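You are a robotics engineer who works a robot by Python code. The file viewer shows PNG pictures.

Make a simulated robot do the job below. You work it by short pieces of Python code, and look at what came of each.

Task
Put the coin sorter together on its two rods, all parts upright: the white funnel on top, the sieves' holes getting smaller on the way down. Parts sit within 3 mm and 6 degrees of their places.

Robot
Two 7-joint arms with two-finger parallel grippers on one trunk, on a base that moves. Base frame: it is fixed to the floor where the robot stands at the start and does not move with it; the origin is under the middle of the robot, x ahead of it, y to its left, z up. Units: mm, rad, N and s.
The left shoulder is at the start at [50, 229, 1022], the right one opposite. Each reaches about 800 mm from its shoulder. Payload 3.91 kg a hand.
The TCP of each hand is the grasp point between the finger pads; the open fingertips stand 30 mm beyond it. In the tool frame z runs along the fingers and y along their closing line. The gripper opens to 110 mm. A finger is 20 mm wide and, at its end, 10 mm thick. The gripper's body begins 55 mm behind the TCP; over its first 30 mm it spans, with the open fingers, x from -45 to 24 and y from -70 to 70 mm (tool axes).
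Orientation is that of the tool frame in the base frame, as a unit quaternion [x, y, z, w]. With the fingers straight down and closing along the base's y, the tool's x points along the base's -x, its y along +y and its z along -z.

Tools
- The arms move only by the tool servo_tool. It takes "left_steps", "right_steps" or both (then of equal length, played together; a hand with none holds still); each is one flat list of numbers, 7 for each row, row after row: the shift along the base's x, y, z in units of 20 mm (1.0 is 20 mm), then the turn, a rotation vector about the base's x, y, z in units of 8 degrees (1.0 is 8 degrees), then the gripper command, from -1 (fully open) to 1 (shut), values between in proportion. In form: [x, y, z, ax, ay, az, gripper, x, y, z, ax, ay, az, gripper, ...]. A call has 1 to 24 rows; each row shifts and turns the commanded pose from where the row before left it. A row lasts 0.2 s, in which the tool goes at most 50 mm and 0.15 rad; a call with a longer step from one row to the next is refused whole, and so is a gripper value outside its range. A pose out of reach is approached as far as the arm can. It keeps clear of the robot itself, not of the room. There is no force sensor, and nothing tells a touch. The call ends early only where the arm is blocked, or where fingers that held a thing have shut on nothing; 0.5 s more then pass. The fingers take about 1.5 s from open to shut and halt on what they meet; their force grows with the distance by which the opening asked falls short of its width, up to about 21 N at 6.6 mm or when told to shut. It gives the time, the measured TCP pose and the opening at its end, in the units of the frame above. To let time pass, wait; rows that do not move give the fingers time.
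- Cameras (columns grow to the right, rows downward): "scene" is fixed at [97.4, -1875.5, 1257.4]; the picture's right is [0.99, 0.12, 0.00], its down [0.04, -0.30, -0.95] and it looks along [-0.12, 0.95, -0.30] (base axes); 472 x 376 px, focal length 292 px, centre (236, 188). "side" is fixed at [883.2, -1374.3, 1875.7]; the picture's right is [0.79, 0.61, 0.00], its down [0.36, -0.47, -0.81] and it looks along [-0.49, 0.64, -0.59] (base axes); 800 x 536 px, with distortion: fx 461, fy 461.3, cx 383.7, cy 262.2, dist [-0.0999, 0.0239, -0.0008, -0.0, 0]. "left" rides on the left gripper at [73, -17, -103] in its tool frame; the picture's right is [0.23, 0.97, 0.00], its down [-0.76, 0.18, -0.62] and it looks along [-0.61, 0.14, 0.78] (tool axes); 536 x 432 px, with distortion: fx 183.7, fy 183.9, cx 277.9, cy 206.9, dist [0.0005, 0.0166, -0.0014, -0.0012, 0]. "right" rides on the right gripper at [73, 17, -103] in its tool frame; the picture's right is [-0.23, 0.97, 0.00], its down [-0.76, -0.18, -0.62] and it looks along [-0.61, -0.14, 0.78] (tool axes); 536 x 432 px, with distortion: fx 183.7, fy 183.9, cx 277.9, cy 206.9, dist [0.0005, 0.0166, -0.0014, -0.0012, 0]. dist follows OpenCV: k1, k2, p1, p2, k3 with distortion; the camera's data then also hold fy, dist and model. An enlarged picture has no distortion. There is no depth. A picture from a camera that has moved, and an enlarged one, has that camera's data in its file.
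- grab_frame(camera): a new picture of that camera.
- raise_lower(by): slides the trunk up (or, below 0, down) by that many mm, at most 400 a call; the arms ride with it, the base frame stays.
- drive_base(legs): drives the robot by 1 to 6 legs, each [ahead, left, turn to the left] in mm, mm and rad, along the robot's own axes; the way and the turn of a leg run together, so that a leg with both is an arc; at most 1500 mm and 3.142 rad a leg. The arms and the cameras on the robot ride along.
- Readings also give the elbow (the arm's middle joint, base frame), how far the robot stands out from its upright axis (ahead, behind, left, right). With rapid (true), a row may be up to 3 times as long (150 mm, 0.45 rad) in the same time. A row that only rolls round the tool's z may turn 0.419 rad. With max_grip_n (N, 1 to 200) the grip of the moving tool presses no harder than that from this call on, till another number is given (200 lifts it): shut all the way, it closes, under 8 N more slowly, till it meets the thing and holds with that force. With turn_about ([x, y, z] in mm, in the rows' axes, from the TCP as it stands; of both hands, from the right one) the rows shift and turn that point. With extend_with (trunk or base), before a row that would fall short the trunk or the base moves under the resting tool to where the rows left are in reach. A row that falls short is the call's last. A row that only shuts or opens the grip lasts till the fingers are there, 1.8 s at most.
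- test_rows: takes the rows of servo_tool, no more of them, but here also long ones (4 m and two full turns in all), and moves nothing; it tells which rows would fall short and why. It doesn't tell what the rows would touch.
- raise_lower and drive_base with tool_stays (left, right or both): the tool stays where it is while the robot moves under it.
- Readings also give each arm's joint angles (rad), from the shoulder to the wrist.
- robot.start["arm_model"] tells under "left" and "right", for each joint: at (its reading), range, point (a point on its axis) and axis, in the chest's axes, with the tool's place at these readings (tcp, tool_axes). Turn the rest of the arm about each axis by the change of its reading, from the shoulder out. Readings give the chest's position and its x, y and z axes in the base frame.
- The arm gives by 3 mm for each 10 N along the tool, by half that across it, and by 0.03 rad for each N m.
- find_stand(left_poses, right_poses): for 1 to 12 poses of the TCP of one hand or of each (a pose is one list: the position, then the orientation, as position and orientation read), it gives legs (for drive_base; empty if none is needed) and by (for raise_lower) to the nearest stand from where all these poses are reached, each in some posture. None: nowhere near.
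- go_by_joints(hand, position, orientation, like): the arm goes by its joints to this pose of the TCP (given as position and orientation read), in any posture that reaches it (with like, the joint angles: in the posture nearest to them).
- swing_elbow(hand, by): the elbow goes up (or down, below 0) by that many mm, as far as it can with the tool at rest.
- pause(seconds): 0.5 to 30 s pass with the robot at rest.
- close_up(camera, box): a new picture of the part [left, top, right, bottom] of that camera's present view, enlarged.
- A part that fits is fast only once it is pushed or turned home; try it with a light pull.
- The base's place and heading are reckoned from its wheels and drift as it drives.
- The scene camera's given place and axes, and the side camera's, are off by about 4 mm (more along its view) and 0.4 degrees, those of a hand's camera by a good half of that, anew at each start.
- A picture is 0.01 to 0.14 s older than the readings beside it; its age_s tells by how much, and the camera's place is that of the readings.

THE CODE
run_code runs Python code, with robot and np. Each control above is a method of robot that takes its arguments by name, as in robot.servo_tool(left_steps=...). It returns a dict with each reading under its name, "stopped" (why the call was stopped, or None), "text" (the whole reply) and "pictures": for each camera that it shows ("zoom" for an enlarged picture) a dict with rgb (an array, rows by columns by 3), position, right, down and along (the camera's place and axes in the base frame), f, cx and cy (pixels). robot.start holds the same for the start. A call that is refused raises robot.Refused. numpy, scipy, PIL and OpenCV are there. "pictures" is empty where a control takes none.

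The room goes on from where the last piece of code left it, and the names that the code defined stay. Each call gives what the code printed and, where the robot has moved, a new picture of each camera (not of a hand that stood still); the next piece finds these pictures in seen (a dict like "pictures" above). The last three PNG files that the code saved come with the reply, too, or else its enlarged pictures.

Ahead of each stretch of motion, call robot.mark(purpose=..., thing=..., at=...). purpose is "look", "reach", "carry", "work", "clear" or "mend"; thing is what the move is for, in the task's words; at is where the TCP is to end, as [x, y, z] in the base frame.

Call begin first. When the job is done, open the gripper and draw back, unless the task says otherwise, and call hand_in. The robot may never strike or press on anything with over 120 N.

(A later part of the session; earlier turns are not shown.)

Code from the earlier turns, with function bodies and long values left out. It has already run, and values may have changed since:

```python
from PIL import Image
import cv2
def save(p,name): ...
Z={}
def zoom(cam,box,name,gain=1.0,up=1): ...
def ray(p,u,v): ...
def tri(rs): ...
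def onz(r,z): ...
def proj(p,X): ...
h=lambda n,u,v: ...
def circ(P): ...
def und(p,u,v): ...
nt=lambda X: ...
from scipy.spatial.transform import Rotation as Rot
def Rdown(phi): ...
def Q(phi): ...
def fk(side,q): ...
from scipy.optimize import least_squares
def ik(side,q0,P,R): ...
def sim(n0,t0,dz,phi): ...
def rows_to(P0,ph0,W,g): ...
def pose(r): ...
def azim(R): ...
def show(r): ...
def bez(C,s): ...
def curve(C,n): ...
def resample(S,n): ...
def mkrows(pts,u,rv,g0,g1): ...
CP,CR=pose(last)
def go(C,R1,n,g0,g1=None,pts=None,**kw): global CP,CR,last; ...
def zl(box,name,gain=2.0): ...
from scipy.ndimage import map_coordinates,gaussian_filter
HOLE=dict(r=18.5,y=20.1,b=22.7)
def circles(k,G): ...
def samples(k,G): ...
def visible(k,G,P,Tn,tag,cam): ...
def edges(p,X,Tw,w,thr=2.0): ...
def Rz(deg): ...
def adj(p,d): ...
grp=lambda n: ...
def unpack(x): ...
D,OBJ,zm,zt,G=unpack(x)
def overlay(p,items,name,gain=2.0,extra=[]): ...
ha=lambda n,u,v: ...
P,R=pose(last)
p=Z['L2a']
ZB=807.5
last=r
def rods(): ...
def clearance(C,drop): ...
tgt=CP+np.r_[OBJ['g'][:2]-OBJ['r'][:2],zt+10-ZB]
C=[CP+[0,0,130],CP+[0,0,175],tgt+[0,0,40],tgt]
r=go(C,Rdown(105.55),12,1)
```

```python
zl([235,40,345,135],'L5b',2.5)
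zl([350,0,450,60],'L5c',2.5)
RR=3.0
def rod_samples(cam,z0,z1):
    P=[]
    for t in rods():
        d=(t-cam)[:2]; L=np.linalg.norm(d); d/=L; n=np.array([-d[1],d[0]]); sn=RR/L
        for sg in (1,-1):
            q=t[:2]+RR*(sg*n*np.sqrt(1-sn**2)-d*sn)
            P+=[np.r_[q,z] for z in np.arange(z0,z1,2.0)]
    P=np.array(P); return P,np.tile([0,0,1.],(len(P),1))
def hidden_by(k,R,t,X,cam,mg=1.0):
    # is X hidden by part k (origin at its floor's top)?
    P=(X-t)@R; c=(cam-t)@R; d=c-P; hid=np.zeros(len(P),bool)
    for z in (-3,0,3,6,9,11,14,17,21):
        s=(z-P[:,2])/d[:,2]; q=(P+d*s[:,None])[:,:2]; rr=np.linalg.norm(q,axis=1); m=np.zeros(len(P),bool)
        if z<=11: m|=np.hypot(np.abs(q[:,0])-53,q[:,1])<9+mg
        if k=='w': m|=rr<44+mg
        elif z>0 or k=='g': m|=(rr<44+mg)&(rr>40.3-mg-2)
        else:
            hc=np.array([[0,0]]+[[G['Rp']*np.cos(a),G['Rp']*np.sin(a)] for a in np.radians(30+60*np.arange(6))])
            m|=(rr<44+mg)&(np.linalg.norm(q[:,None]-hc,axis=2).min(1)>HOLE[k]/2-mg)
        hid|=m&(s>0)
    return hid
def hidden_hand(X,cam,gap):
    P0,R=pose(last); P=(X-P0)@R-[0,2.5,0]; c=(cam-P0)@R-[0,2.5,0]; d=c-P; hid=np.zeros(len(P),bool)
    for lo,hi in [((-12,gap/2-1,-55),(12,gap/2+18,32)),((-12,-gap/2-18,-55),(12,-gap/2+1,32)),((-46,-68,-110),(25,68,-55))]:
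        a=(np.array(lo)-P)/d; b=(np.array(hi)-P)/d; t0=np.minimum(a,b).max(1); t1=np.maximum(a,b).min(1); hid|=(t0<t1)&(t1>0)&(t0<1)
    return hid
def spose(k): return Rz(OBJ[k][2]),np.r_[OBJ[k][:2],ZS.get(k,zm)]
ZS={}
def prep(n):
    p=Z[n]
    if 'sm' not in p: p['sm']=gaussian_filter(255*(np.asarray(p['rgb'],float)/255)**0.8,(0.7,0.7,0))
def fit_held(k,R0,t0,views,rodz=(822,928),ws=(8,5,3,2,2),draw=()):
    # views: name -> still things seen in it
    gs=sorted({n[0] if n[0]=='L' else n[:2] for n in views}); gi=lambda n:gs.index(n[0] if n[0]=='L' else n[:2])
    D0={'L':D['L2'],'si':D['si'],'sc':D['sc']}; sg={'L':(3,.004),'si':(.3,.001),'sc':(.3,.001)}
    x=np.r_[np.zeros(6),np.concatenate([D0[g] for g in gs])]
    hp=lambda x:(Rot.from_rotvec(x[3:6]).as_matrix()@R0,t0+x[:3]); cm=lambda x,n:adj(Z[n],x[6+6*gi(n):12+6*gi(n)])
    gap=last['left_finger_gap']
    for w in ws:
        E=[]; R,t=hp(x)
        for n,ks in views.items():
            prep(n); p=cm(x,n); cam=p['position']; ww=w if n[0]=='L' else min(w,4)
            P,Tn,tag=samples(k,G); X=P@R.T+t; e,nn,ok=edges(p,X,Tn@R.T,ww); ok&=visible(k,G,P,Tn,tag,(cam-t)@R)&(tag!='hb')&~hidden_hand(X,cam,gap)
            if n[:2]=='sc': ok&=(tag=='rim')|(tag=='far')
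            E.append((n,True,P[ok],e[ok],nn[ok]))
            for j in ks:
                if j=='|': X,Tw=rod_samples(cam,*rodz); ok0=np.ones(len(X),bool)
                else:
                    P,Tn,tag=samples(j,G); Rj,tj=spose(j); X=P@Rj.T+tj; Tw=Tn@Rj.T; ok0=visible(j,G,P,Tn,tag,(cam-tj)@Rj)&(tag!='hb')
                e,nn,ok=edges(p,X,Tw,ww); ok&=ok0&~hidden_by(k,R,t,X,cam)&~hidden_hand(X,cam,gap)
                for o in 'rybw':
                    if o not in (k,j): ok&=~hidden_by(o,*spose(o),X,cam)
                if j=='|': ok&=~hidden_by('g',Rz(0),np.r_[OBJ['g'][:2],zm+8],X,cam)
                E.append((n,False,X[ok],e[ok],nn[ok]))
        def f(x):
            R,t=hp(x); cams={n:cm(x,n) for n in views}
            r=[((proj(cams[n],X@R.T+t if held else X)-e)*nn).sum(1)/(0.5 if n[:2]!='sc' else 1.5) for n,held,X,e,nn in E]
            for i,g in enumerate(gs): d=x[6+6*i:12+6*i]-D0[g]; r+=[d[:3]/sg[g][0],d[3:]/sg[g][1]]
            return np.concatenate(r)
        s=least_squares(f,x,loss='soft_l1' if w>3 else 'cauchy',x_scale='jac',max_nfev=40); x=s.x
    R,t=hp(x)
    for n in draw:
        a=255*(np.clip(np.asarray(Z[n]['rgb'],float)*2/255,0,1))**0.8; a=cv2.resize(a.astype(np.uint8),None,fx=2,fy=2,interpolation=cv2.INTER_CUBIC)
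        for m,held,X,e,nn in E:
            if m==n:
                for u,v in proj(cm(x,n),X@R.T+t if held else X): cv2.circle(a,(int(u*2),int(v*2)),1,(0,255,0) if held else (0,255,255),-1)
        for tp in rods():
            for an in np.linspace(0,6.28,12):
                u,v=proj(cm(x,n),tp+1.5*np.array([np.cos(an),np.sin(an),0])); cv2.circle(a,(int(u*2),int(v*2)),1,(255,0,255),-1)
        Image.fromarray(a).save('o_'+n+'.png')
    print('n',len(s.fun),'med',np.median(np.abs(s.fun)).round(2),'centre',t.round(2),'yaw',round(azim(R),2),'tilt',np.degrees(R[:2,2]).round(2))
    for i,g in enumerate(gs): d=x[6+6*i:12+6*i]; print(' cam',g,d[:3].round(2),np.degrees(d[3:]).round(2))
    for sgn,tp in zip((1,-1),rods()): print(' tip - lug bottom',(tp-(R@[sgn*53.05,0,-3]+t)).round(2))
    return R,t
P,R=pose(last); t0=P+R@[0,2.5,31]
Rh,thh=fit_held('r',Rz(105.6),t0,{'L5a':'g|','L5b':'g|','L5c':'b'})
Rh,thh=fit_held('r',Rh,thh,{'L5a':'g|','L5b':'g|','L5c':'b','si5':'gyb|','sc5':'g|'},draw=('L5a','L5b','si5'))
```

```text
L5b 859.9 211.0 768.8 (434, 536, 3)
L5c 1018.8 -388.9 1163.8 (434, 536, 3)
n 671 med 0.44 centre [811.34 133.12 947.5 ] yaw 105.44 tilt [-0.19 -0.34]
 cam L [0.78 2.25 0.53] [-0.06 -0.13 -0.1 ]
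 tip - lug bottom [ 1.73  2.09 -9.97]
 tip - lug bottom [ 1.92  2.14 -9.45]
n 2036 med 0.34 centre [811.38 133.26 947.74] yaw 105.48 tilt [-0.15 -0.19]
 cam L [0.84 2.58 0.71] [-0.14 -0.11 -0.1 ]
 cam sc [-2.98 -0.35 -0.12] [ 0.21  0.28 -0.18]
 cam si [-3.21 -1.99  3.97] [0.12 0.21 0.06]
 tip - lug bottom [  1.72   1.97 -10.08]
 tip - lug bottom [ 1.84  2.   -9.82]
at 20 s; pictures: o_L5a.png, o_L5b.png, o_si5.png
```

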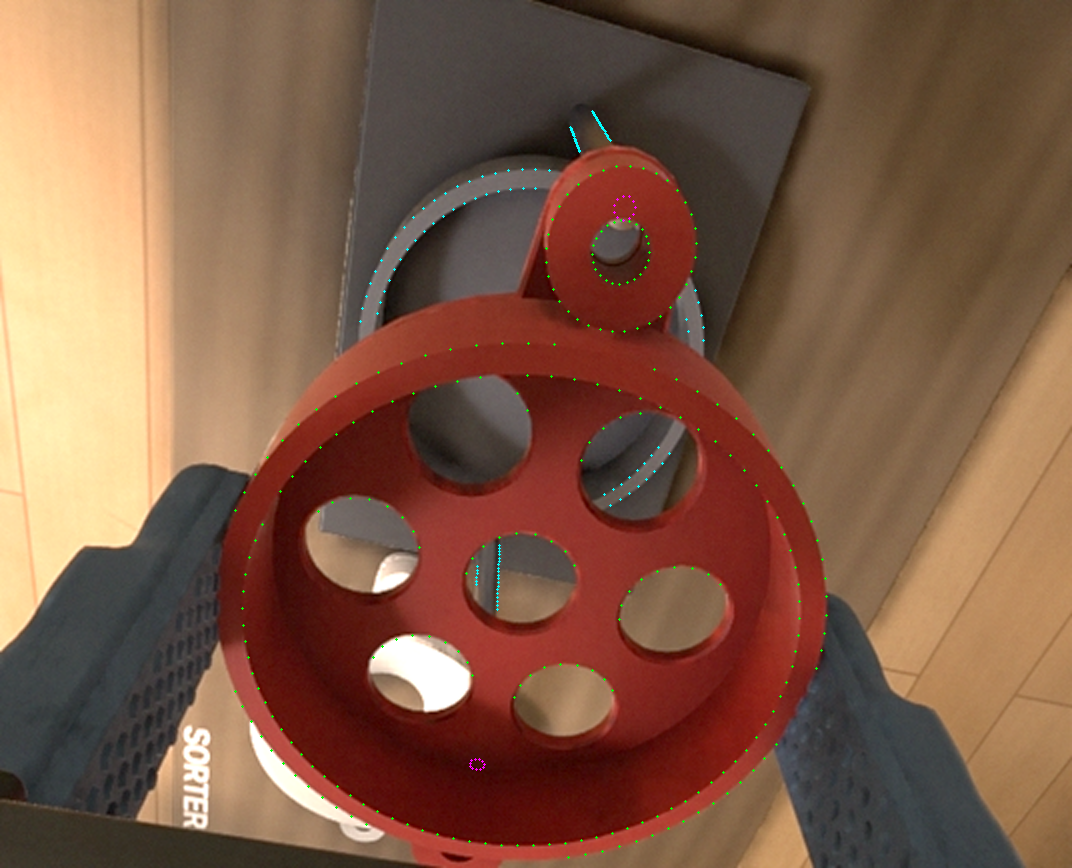

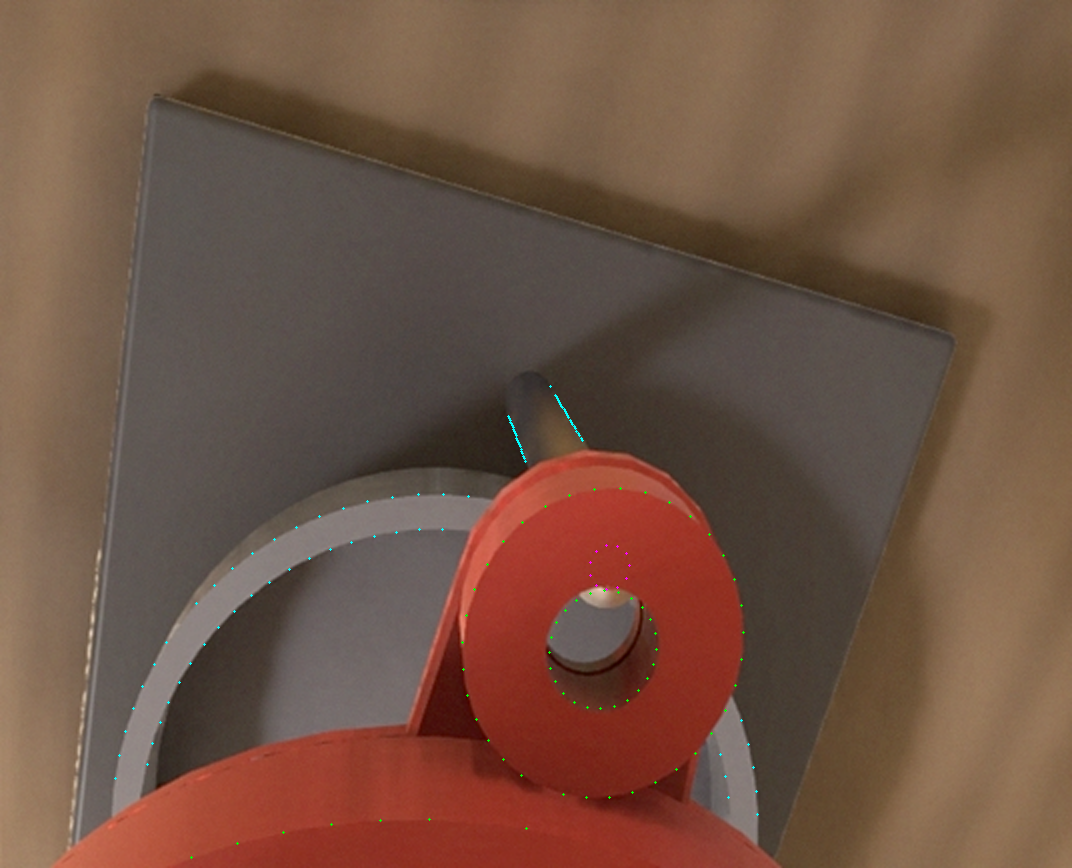

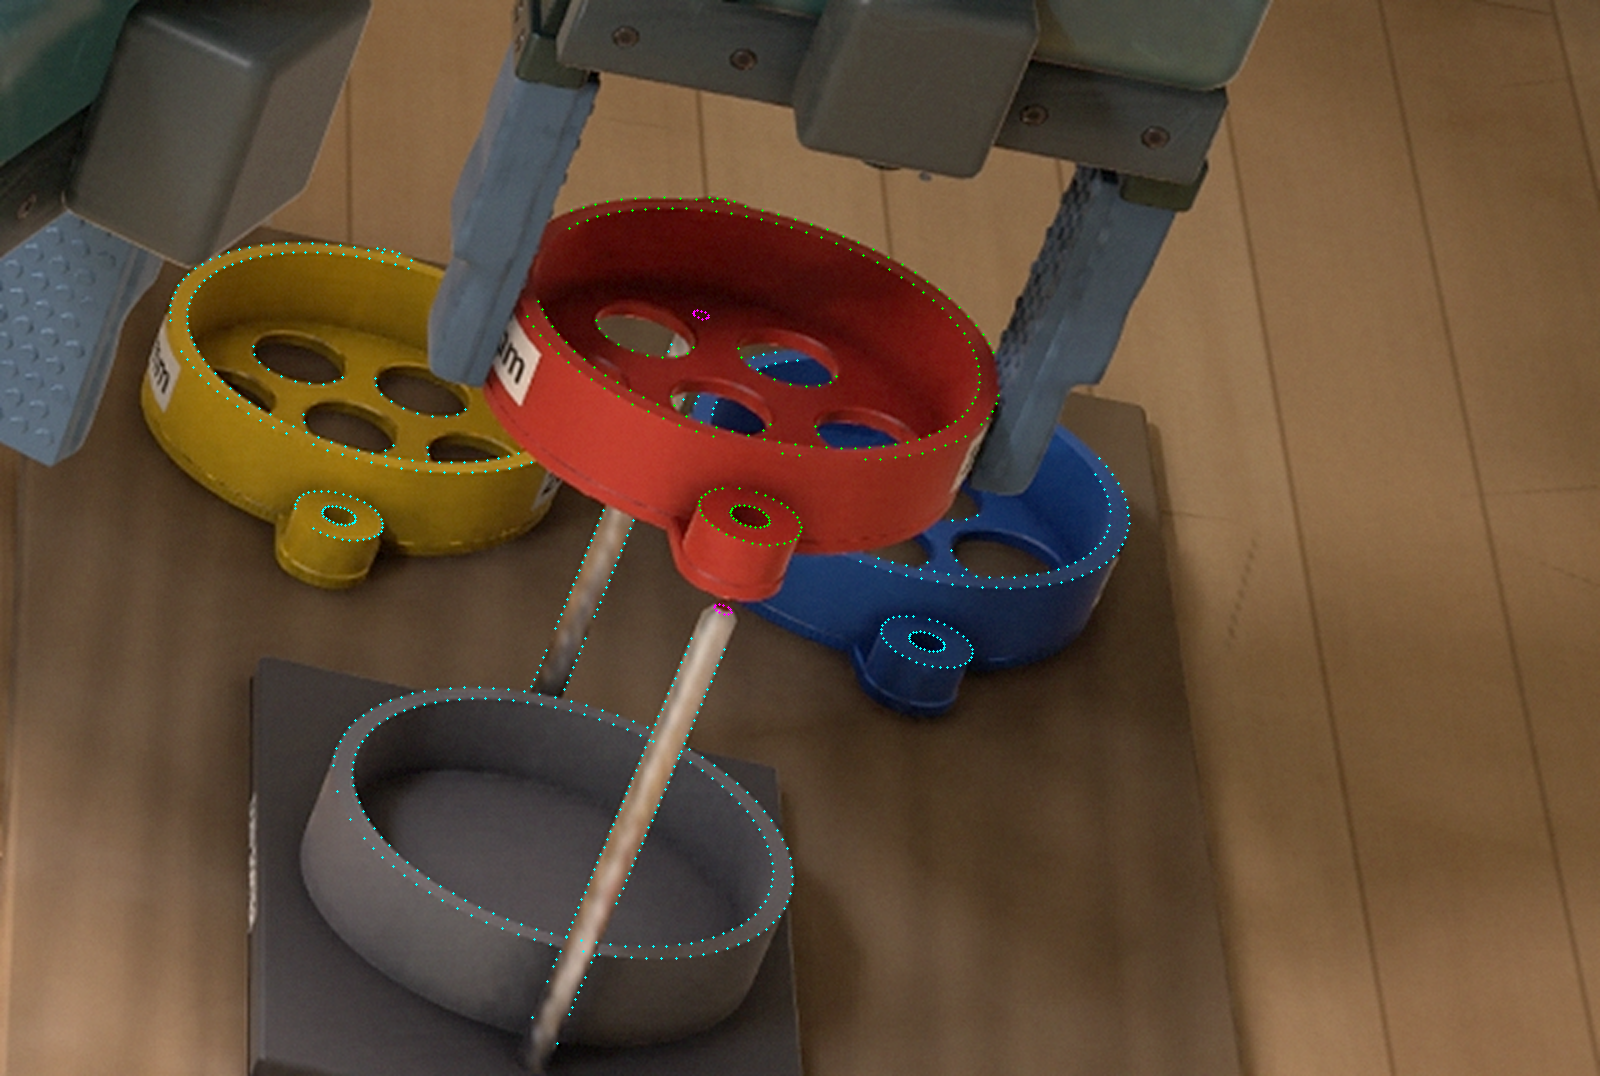

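```python
tgt=CP+[1.8,2.0,-8.5]
robot.mark(purpose='carry',thing='red sieve (18.5 mm holes)',at=tgt.round(1).tolist())
r=go([tgt+[0,0,4],tgt],Rdown(105.6),2,1)
def look(i,k,R0,t0,still,draw=True,fixed=True):
    import io,contextlib
    with contextlib.redirect_stdout(io.StringIO()):
        zl([175,60,385,235],f'L{i}a'); zl([235,40,345,135],f'L{i}b',2.5)
        zoom('side',[600,245,680,307],f'si{i}',2.0,2); zoom('scene',[362,128,417,172],f'sc{i}',1.5,2)
    v={f'L{i}a':still[0],f'L{i}b':still[0],f'si{i}':still[1],f'sc{i}':still[2]}
    return fit_held(k,R0,t0,v,draw=(f'L{i}b',f'si{i}'))
Rh,thh=look(6,'r',Rh,thh+[1.8,2,-8.5],('g|','gyb|','g|'))
```

```text
t 20.4 P [812.5 136.3 970.3] az 105.85 tilt [-0.02  0.16] gap 87.2 stop None q [1.724, 1.223, -1.7, 1.735, 1.623, -1.58, -0.565] elb [577.1, 320.6, 1156.7] chest [292.9, -142.2, 1140.0]
cmd [814.3 136.5 971.2] 105.6
n 1879 med 0.35 centre [814.15 136.38 939.85] yaw 105.5 tilt [-0.09 -0.2 ]
 cam L [1.18 0.63 0.13] [-0.18 -0.27 -0.07]
 cam sc [-2.97 -0.32 -0.13] [ 0.2   0.27 -0.17]
 cam si [-3.07 -1.98  4.1 ] [0.11 0.21 0.06]
 tip - lug bottom [-1.03 -1.15 -2.21]
 tip - lug bottom [-0.94 -1.12 -1.9 ]
at 20 s; pictures: scene, left, side, sc6.png, o_L6b.png, o_si6.png
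```

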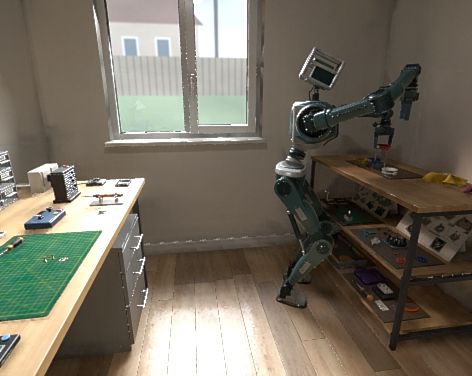

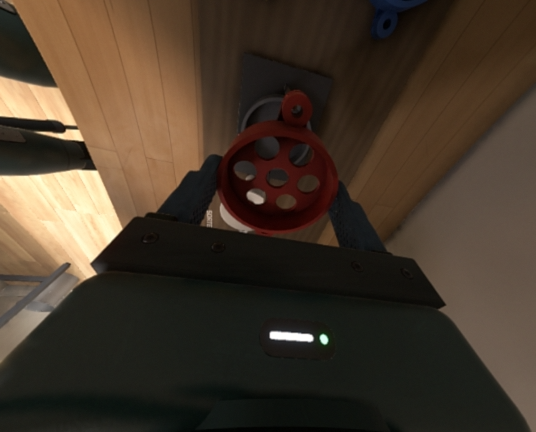

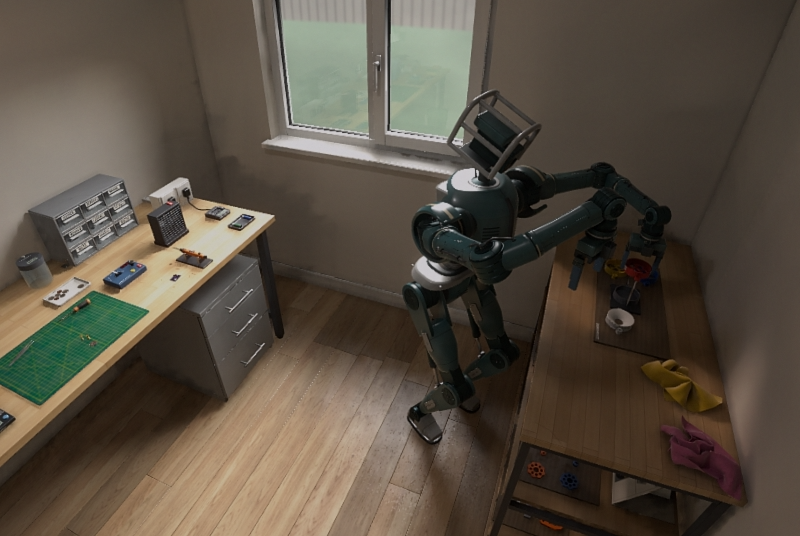

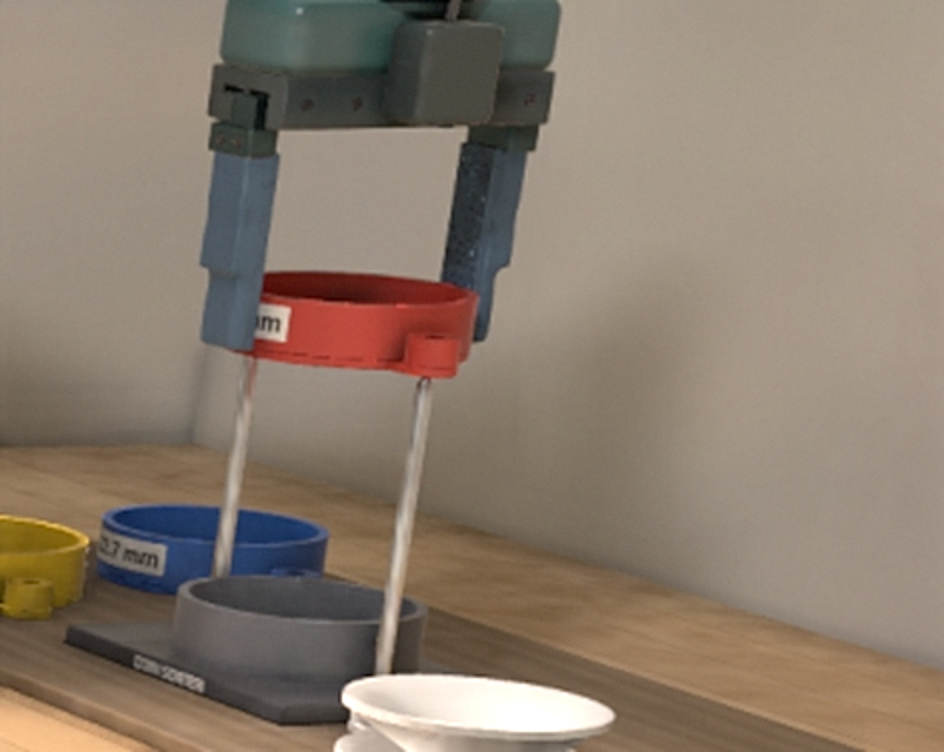

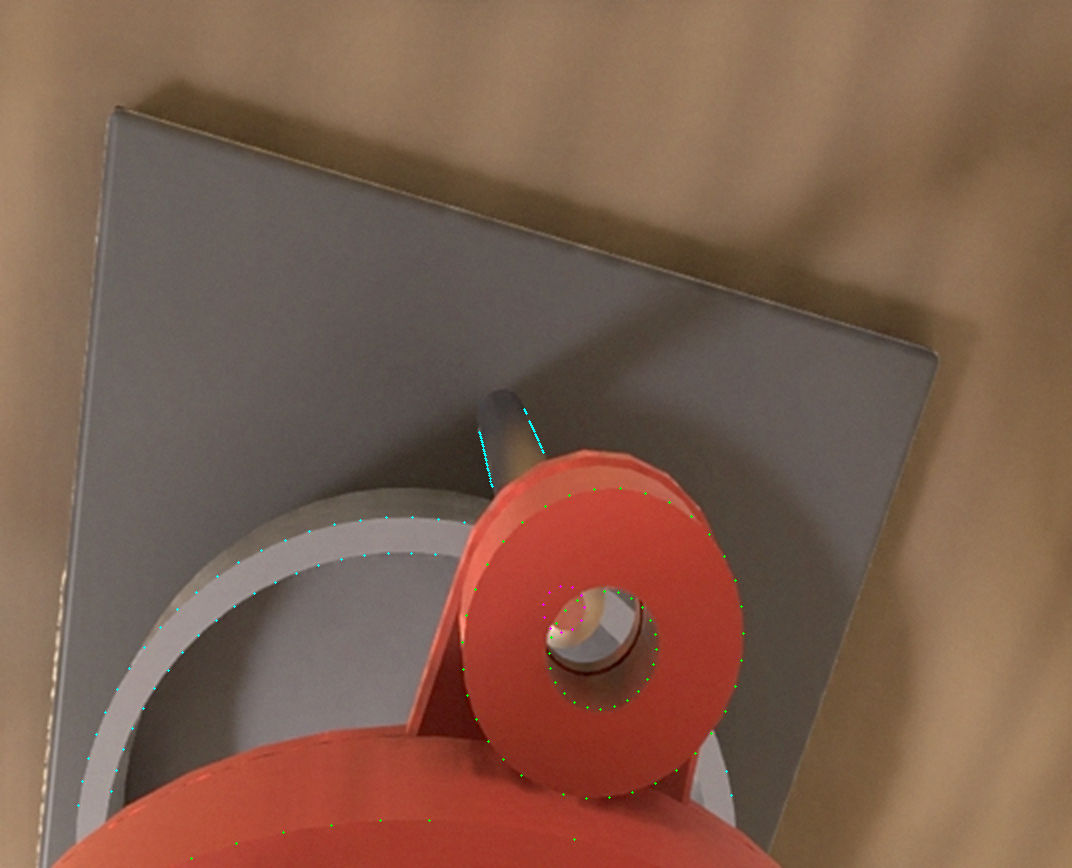

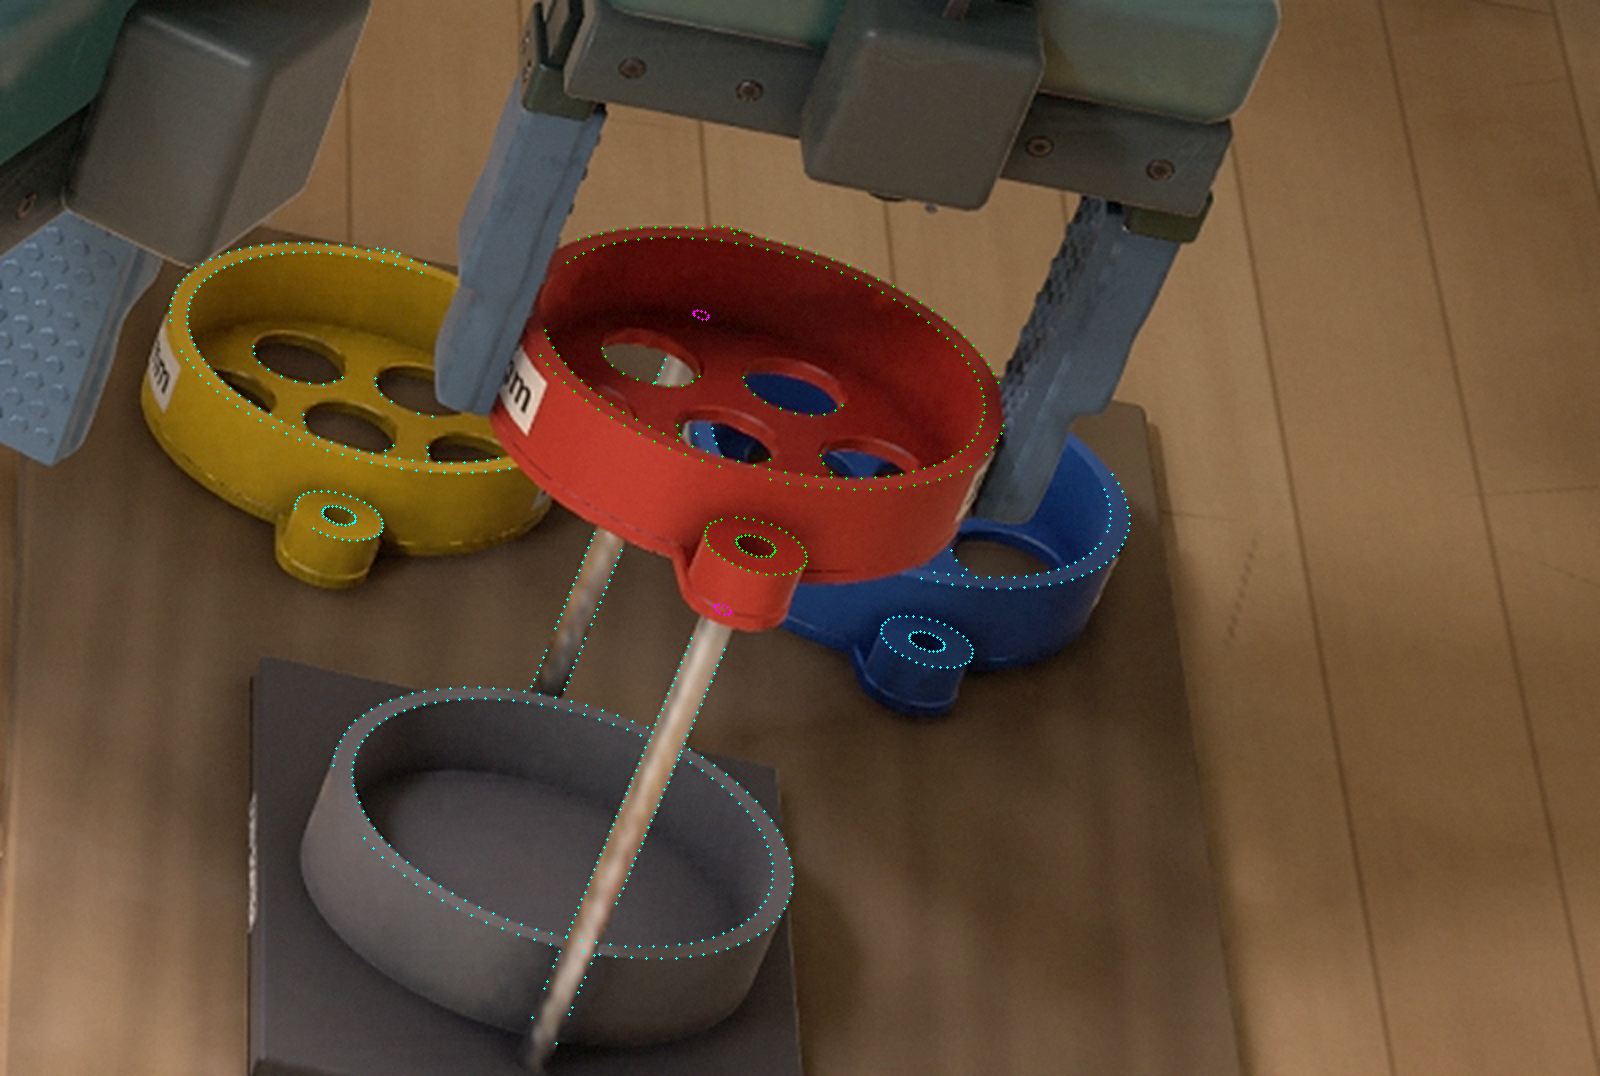

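```python
tgt=CP+[-0.9,-1.0,-11]
robot.mark(purpose='carry',thing='red sieve (18.5 mm holes)',at=tgt.round(1).tolist())
pts=np.array([CP,CP+[-0.9,-1.0,-1.5],CP+[-0.9,-1.0,-4],CP+[-0.9,-1.0,-7.5],tgt])
r=go(None,CR,4,1,pts=(pts,np.linspace(0,1,5)))
Rh,thh=look(7,'r',Rh,thh+[-0.9,-1,-11],('g|','gyb|','g|'))
```

```text
t 21.5 P [811.9 135.3 960.4] az 105.53 tilt [0.07 0.09] gap 87.2 stop None q [1.705, 1.227, -1.707, 1.742, 1.611, -1.555, -0.562] elb [576.6, 319.3, 1149.9] chest [292.9, -142.2, 1140.0]
cmd [813.4 135.5 960.2] 105.6
n 1818 med 0.34 centre [813.34 135.94 930.18] yaw 105.46 tilt [-0.17 -0.12]
 cam L [-0.15  2.04  0.52] [-0.09 -0.12 -0.09]
 cam sc [-2.96 -0.3  -0.13] [ 0.2   0.27 -0.17]
 cam si [-3.11 -1.94  3.84] [0.12 0.22 0.06]
 tip - lug bottom [-0.26 -0.71  7.55]
 tip - lug bottom [-0.11 -0.67  7.68]
at 22 s; pictures: scene, left, side, sc7.png, o_L7b.png, o_si7.png
```

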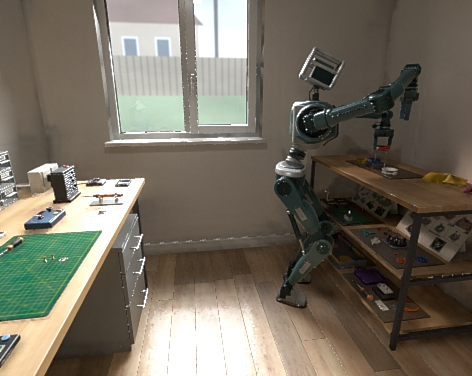

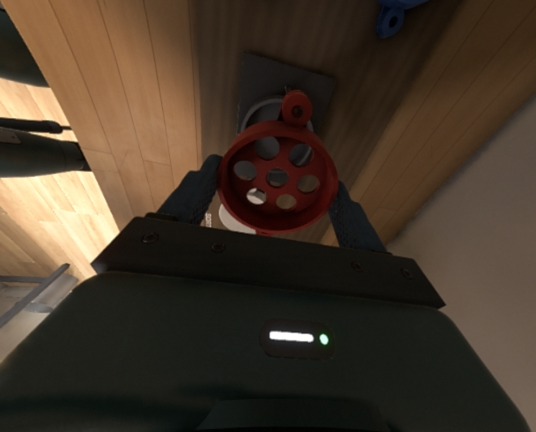

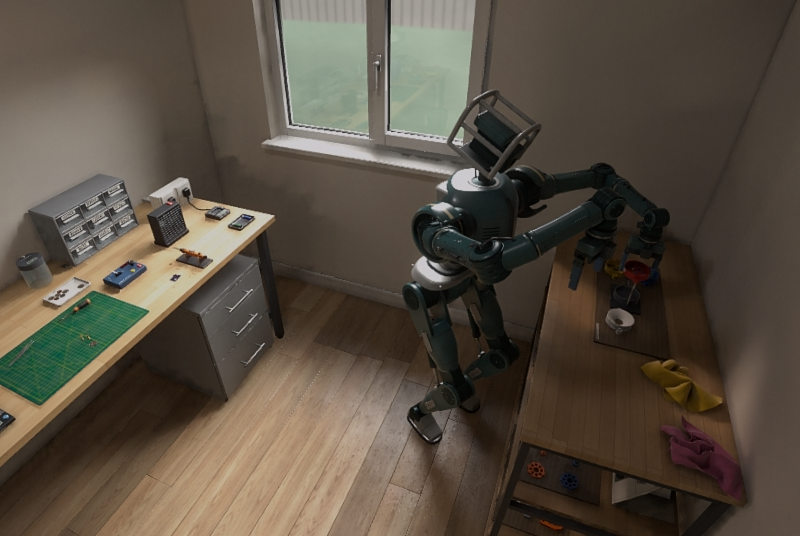

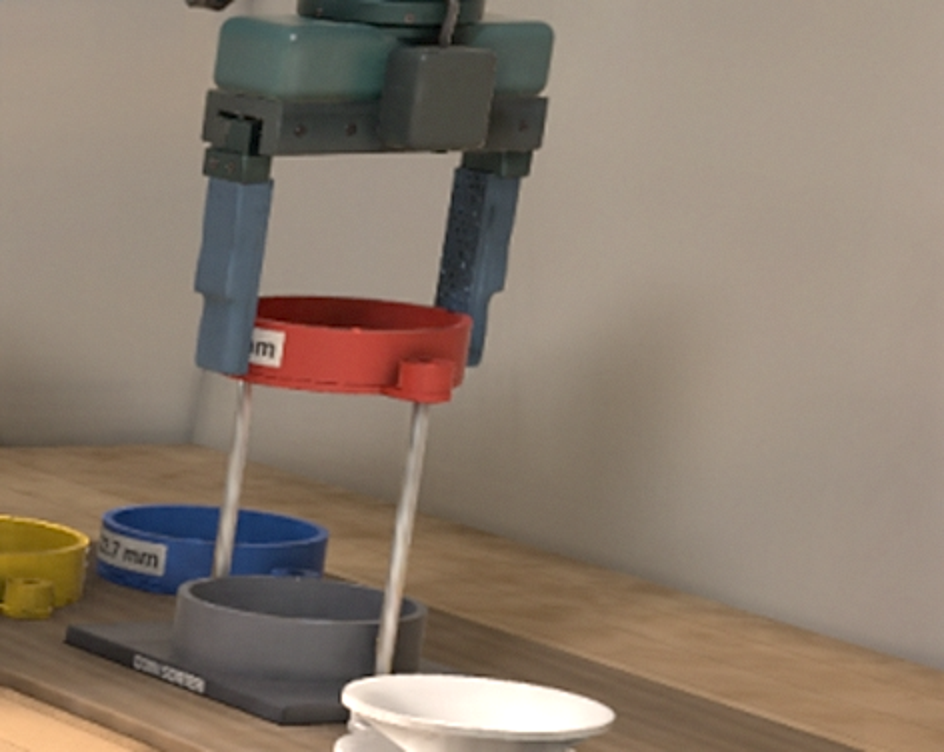

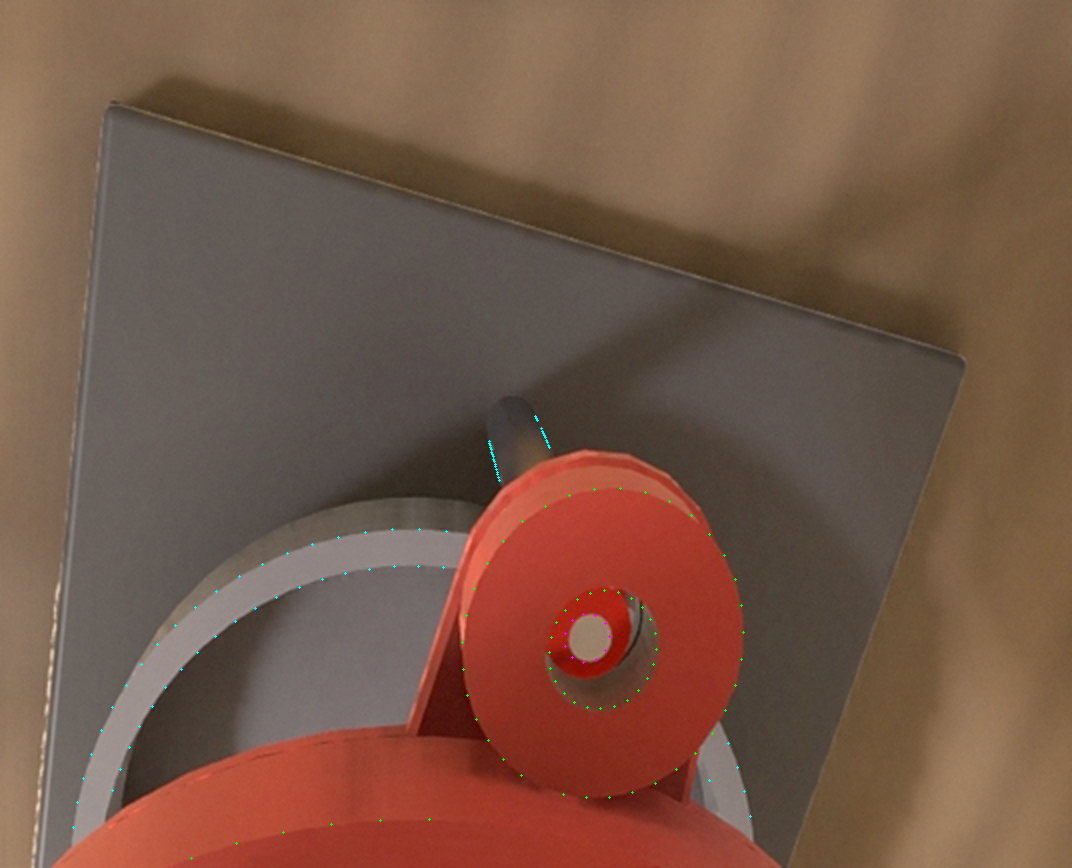

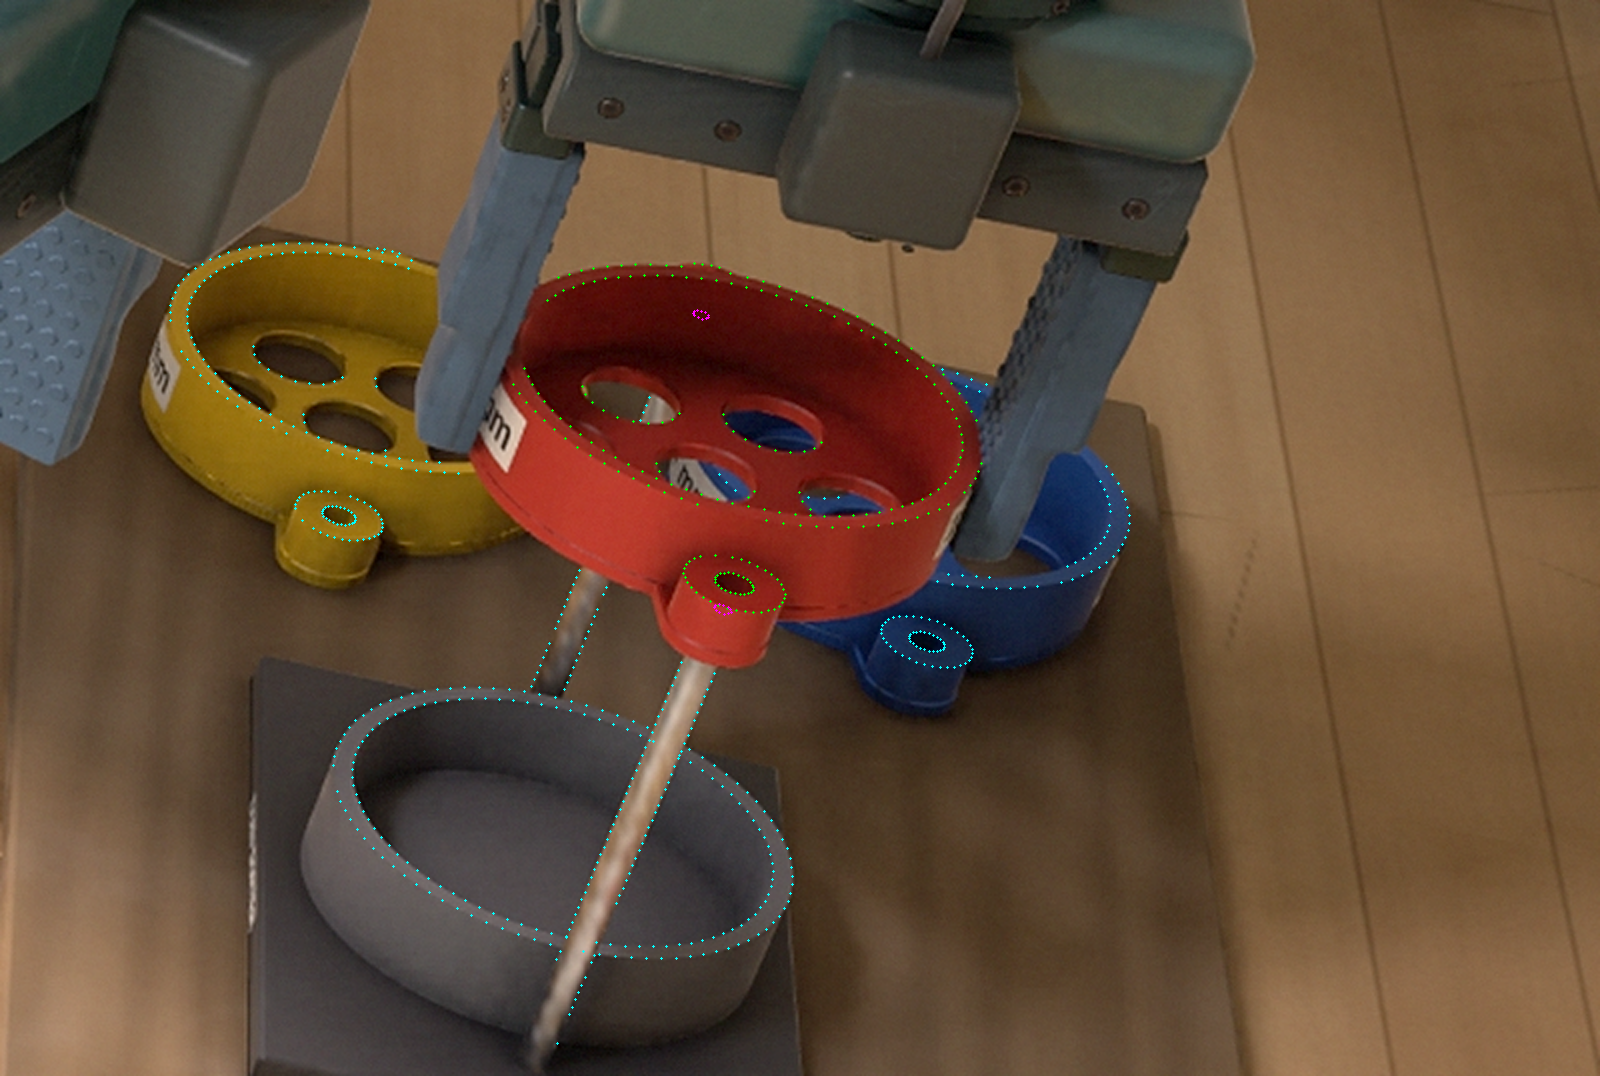

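```python
tgt=CP+[-0.1,-0.5,-88.5]
robot.mark(purpose='carry',thing='red sieve (18.5 mm holes)',at=tgt.round(1).tolist())
r=go([CP+[-0.1,-0.5,-10],tgt],CR,9,1)
Rh,thh=look(8,'r',Rh,thh+[-0.1,-0.5,-88],('|','yb|','|'))
```

```text
t 23.6 P [812.3 133.8 873.2] az 105.85 tilt [-0.25  0.05] gap 87.2 stop None q [1.548, 1.197, -1.792, 1.705, 1.529, -1.332, -0.562] elb [579.3, 315.2, 1136.1] chest [292.8, -143.0, 1142.6]
cmd [813.3 135.  871.7] 105.6
n 1078 med 0.37 centre [813.62 135.52 842.47] yaw 105.55 tilt [-0.02 -0.04]
 cam L [ 0.74  1.51 -0.37] [-0.04 -0.23  0.02]
 cam sc [-2.95 -0.29 -0.12] [ 0.22  0.3  -0.18]
 cam si [-1.92 -1.23  3.09] [0.12 0.26 0.08]
 tip - lug bottom [-0.44 -0.27 95.29]
 tip - lug bottom [-0.45 -0.27 95.35]
at 24 s; pictures: scene, left, side, sc8.png, o_L8b.png, o_si8.png
```

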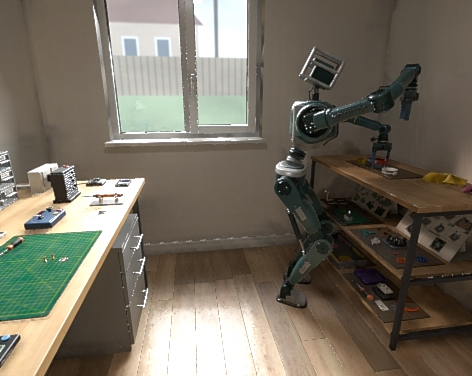

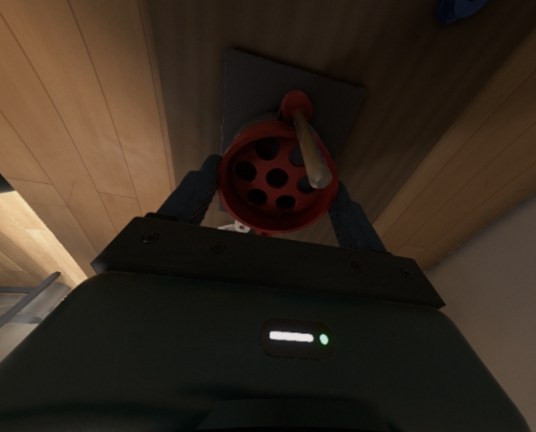

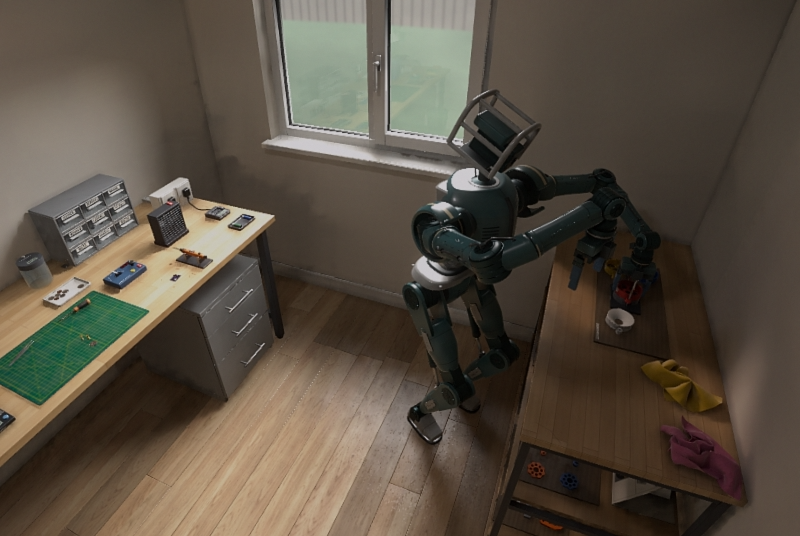

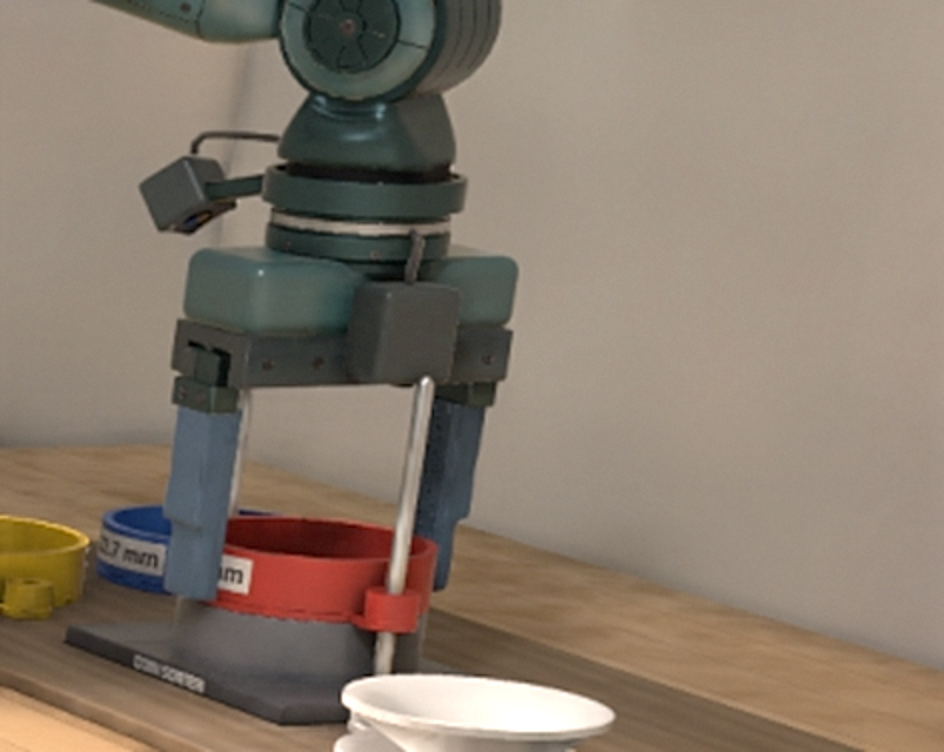

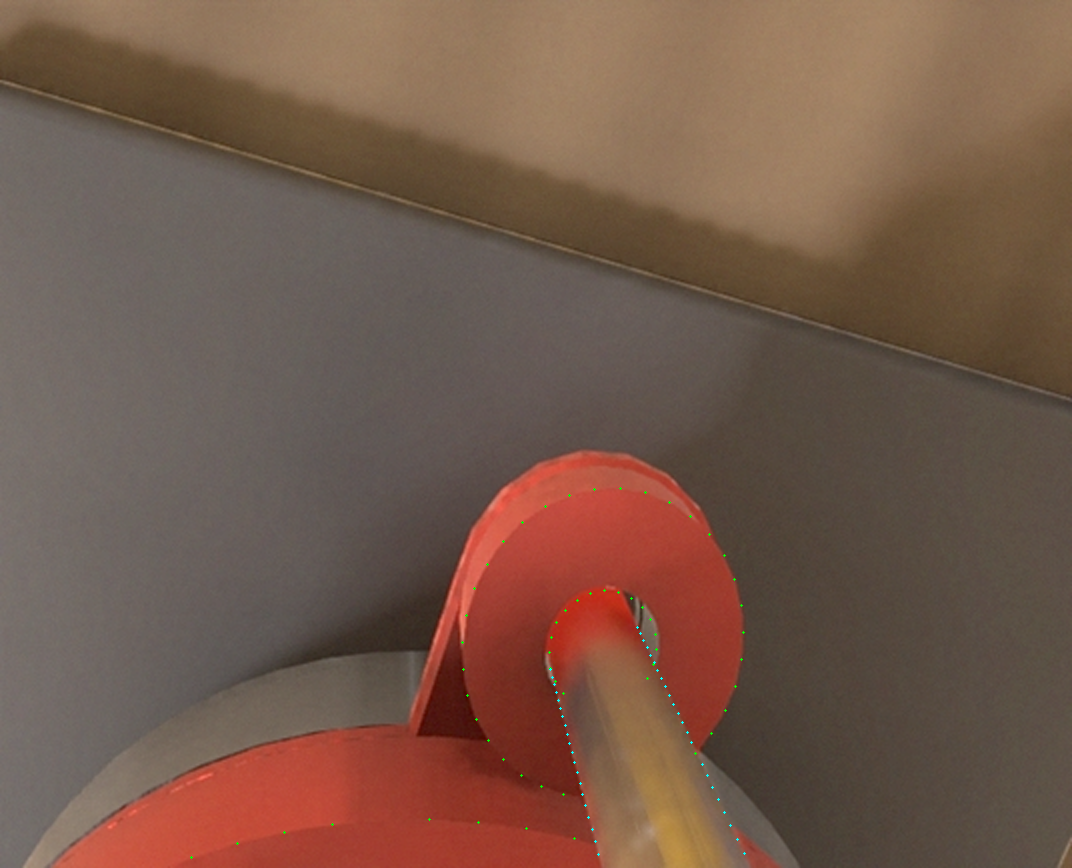

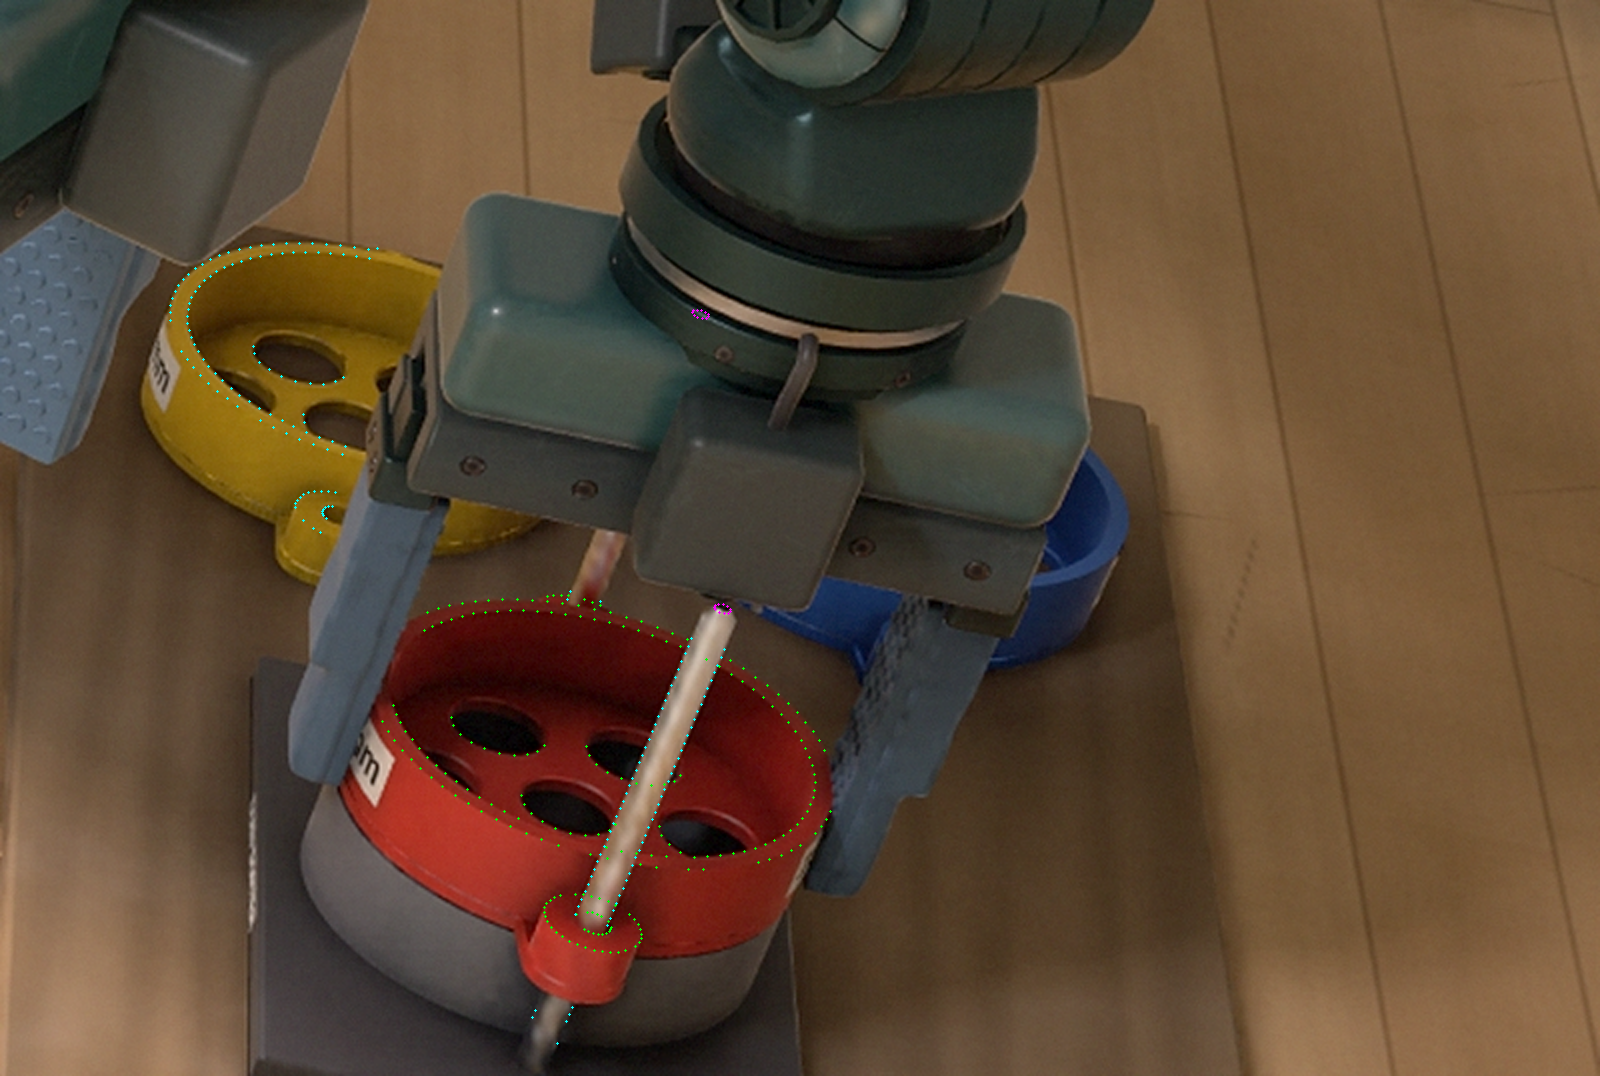

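```python
def placed(k,R,t): OBJ[k]=np.r_[t[:2],azim(R)]; ZS[k]=t[2]
placed('r',Rh,thh)
def arch(A,B,ztop,n,za,zb):
    # straight up to za, rounded over the top, straight down from zb
    A=np.array(A,float);B=np.array(B,float); a=np.r_[A[:2],max(za,A[2])]; b=np.r_[B[:2],max(zb,B[2])]
    S=[A]+[bez([a,np.r_[A[:2],ztop],np.r_[B[:2],ztop],b],s) for s in np.linspace(0,1,200)]+[B]
    return resample(np.array(S),n)
def hand_clear(pts,u,a0,a1,held=False):
    m=1e9
    for i in range(len(pts)-1):
        for s in np.linspace(0,1,8):
            P=pts[i]*(1-s)+pts[i+1]*s; R=Rdown(a0+(a1-a0)*(u[i]*(1-s)+u[i+1]*s))
            bx=[((-10,44,-55),(10,68,30)),((-10,-68,-55),(10,-44,30))]+([((-62,-45,9),(62,45,34))] if held else [])
            for t in rods():
                for z in np.arange(840,936,5.):
                    q=(np.r_[t[:2],z]-P)@R
                    for lo,hi in bx: m=min(m,np.linalg.norm(q-np.clip(q,lo,hi)))
    return round(m,1)
robot.mark(purpose='clear',thing='red sieve (18.5 mm holes)',at=CP.round(1).tolist())
r=robot.servo_tool(left_steps=[0,0,0,0,0,0,-0.8]); last=r; show(r)
tgt=np.r_[OBJ['y'][:2]-[0.1,0.4],880]
pa=arch(CP,tgt,1010,13,950,900); c=hand_clear(*pa,105.6,99.5); print('clear',c); assert c>12 and r['left_finger_gap']>96
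robot.mark(purpose='reach',thing='yellow sieve (20.1 mm holes)',at=tgt.round(1).tolist())
r=go(None,Rdown(99.55),13,-0.8,pts=pa)
zl([175,60,385,235],'L9a',2.5);
```

```text
t 24.2 P [812.3 134.7 870.5] az 105.69 tilt [-0.34  0.12] gap 98.9 stop None q [1.545, 1.196, -1.794, 1.702, 1.529, -1.328, -0.562] elb [583.8, 314.7, 1134.5] chest [293.1, -143.0, 1142.5]
clear 39.1
t 27.2 P [732.6 295.5 878.5] az 99.49 tilt [-0.06 -0.25] gap 98.9 stop None q [1.604, 1.67, -1.831, 1.782, 1.522, -1.349, -1.065] elb [451.0, 376.2, 1134.2] chest [293.4, -141.9, 1140.8]
cmd [735.5 294.9 880. ] 99.55
L9a 459.5 262.2 363.4 (434, 536, 3)
at 27 s; pictures: scene, left, side, L9a.png
```

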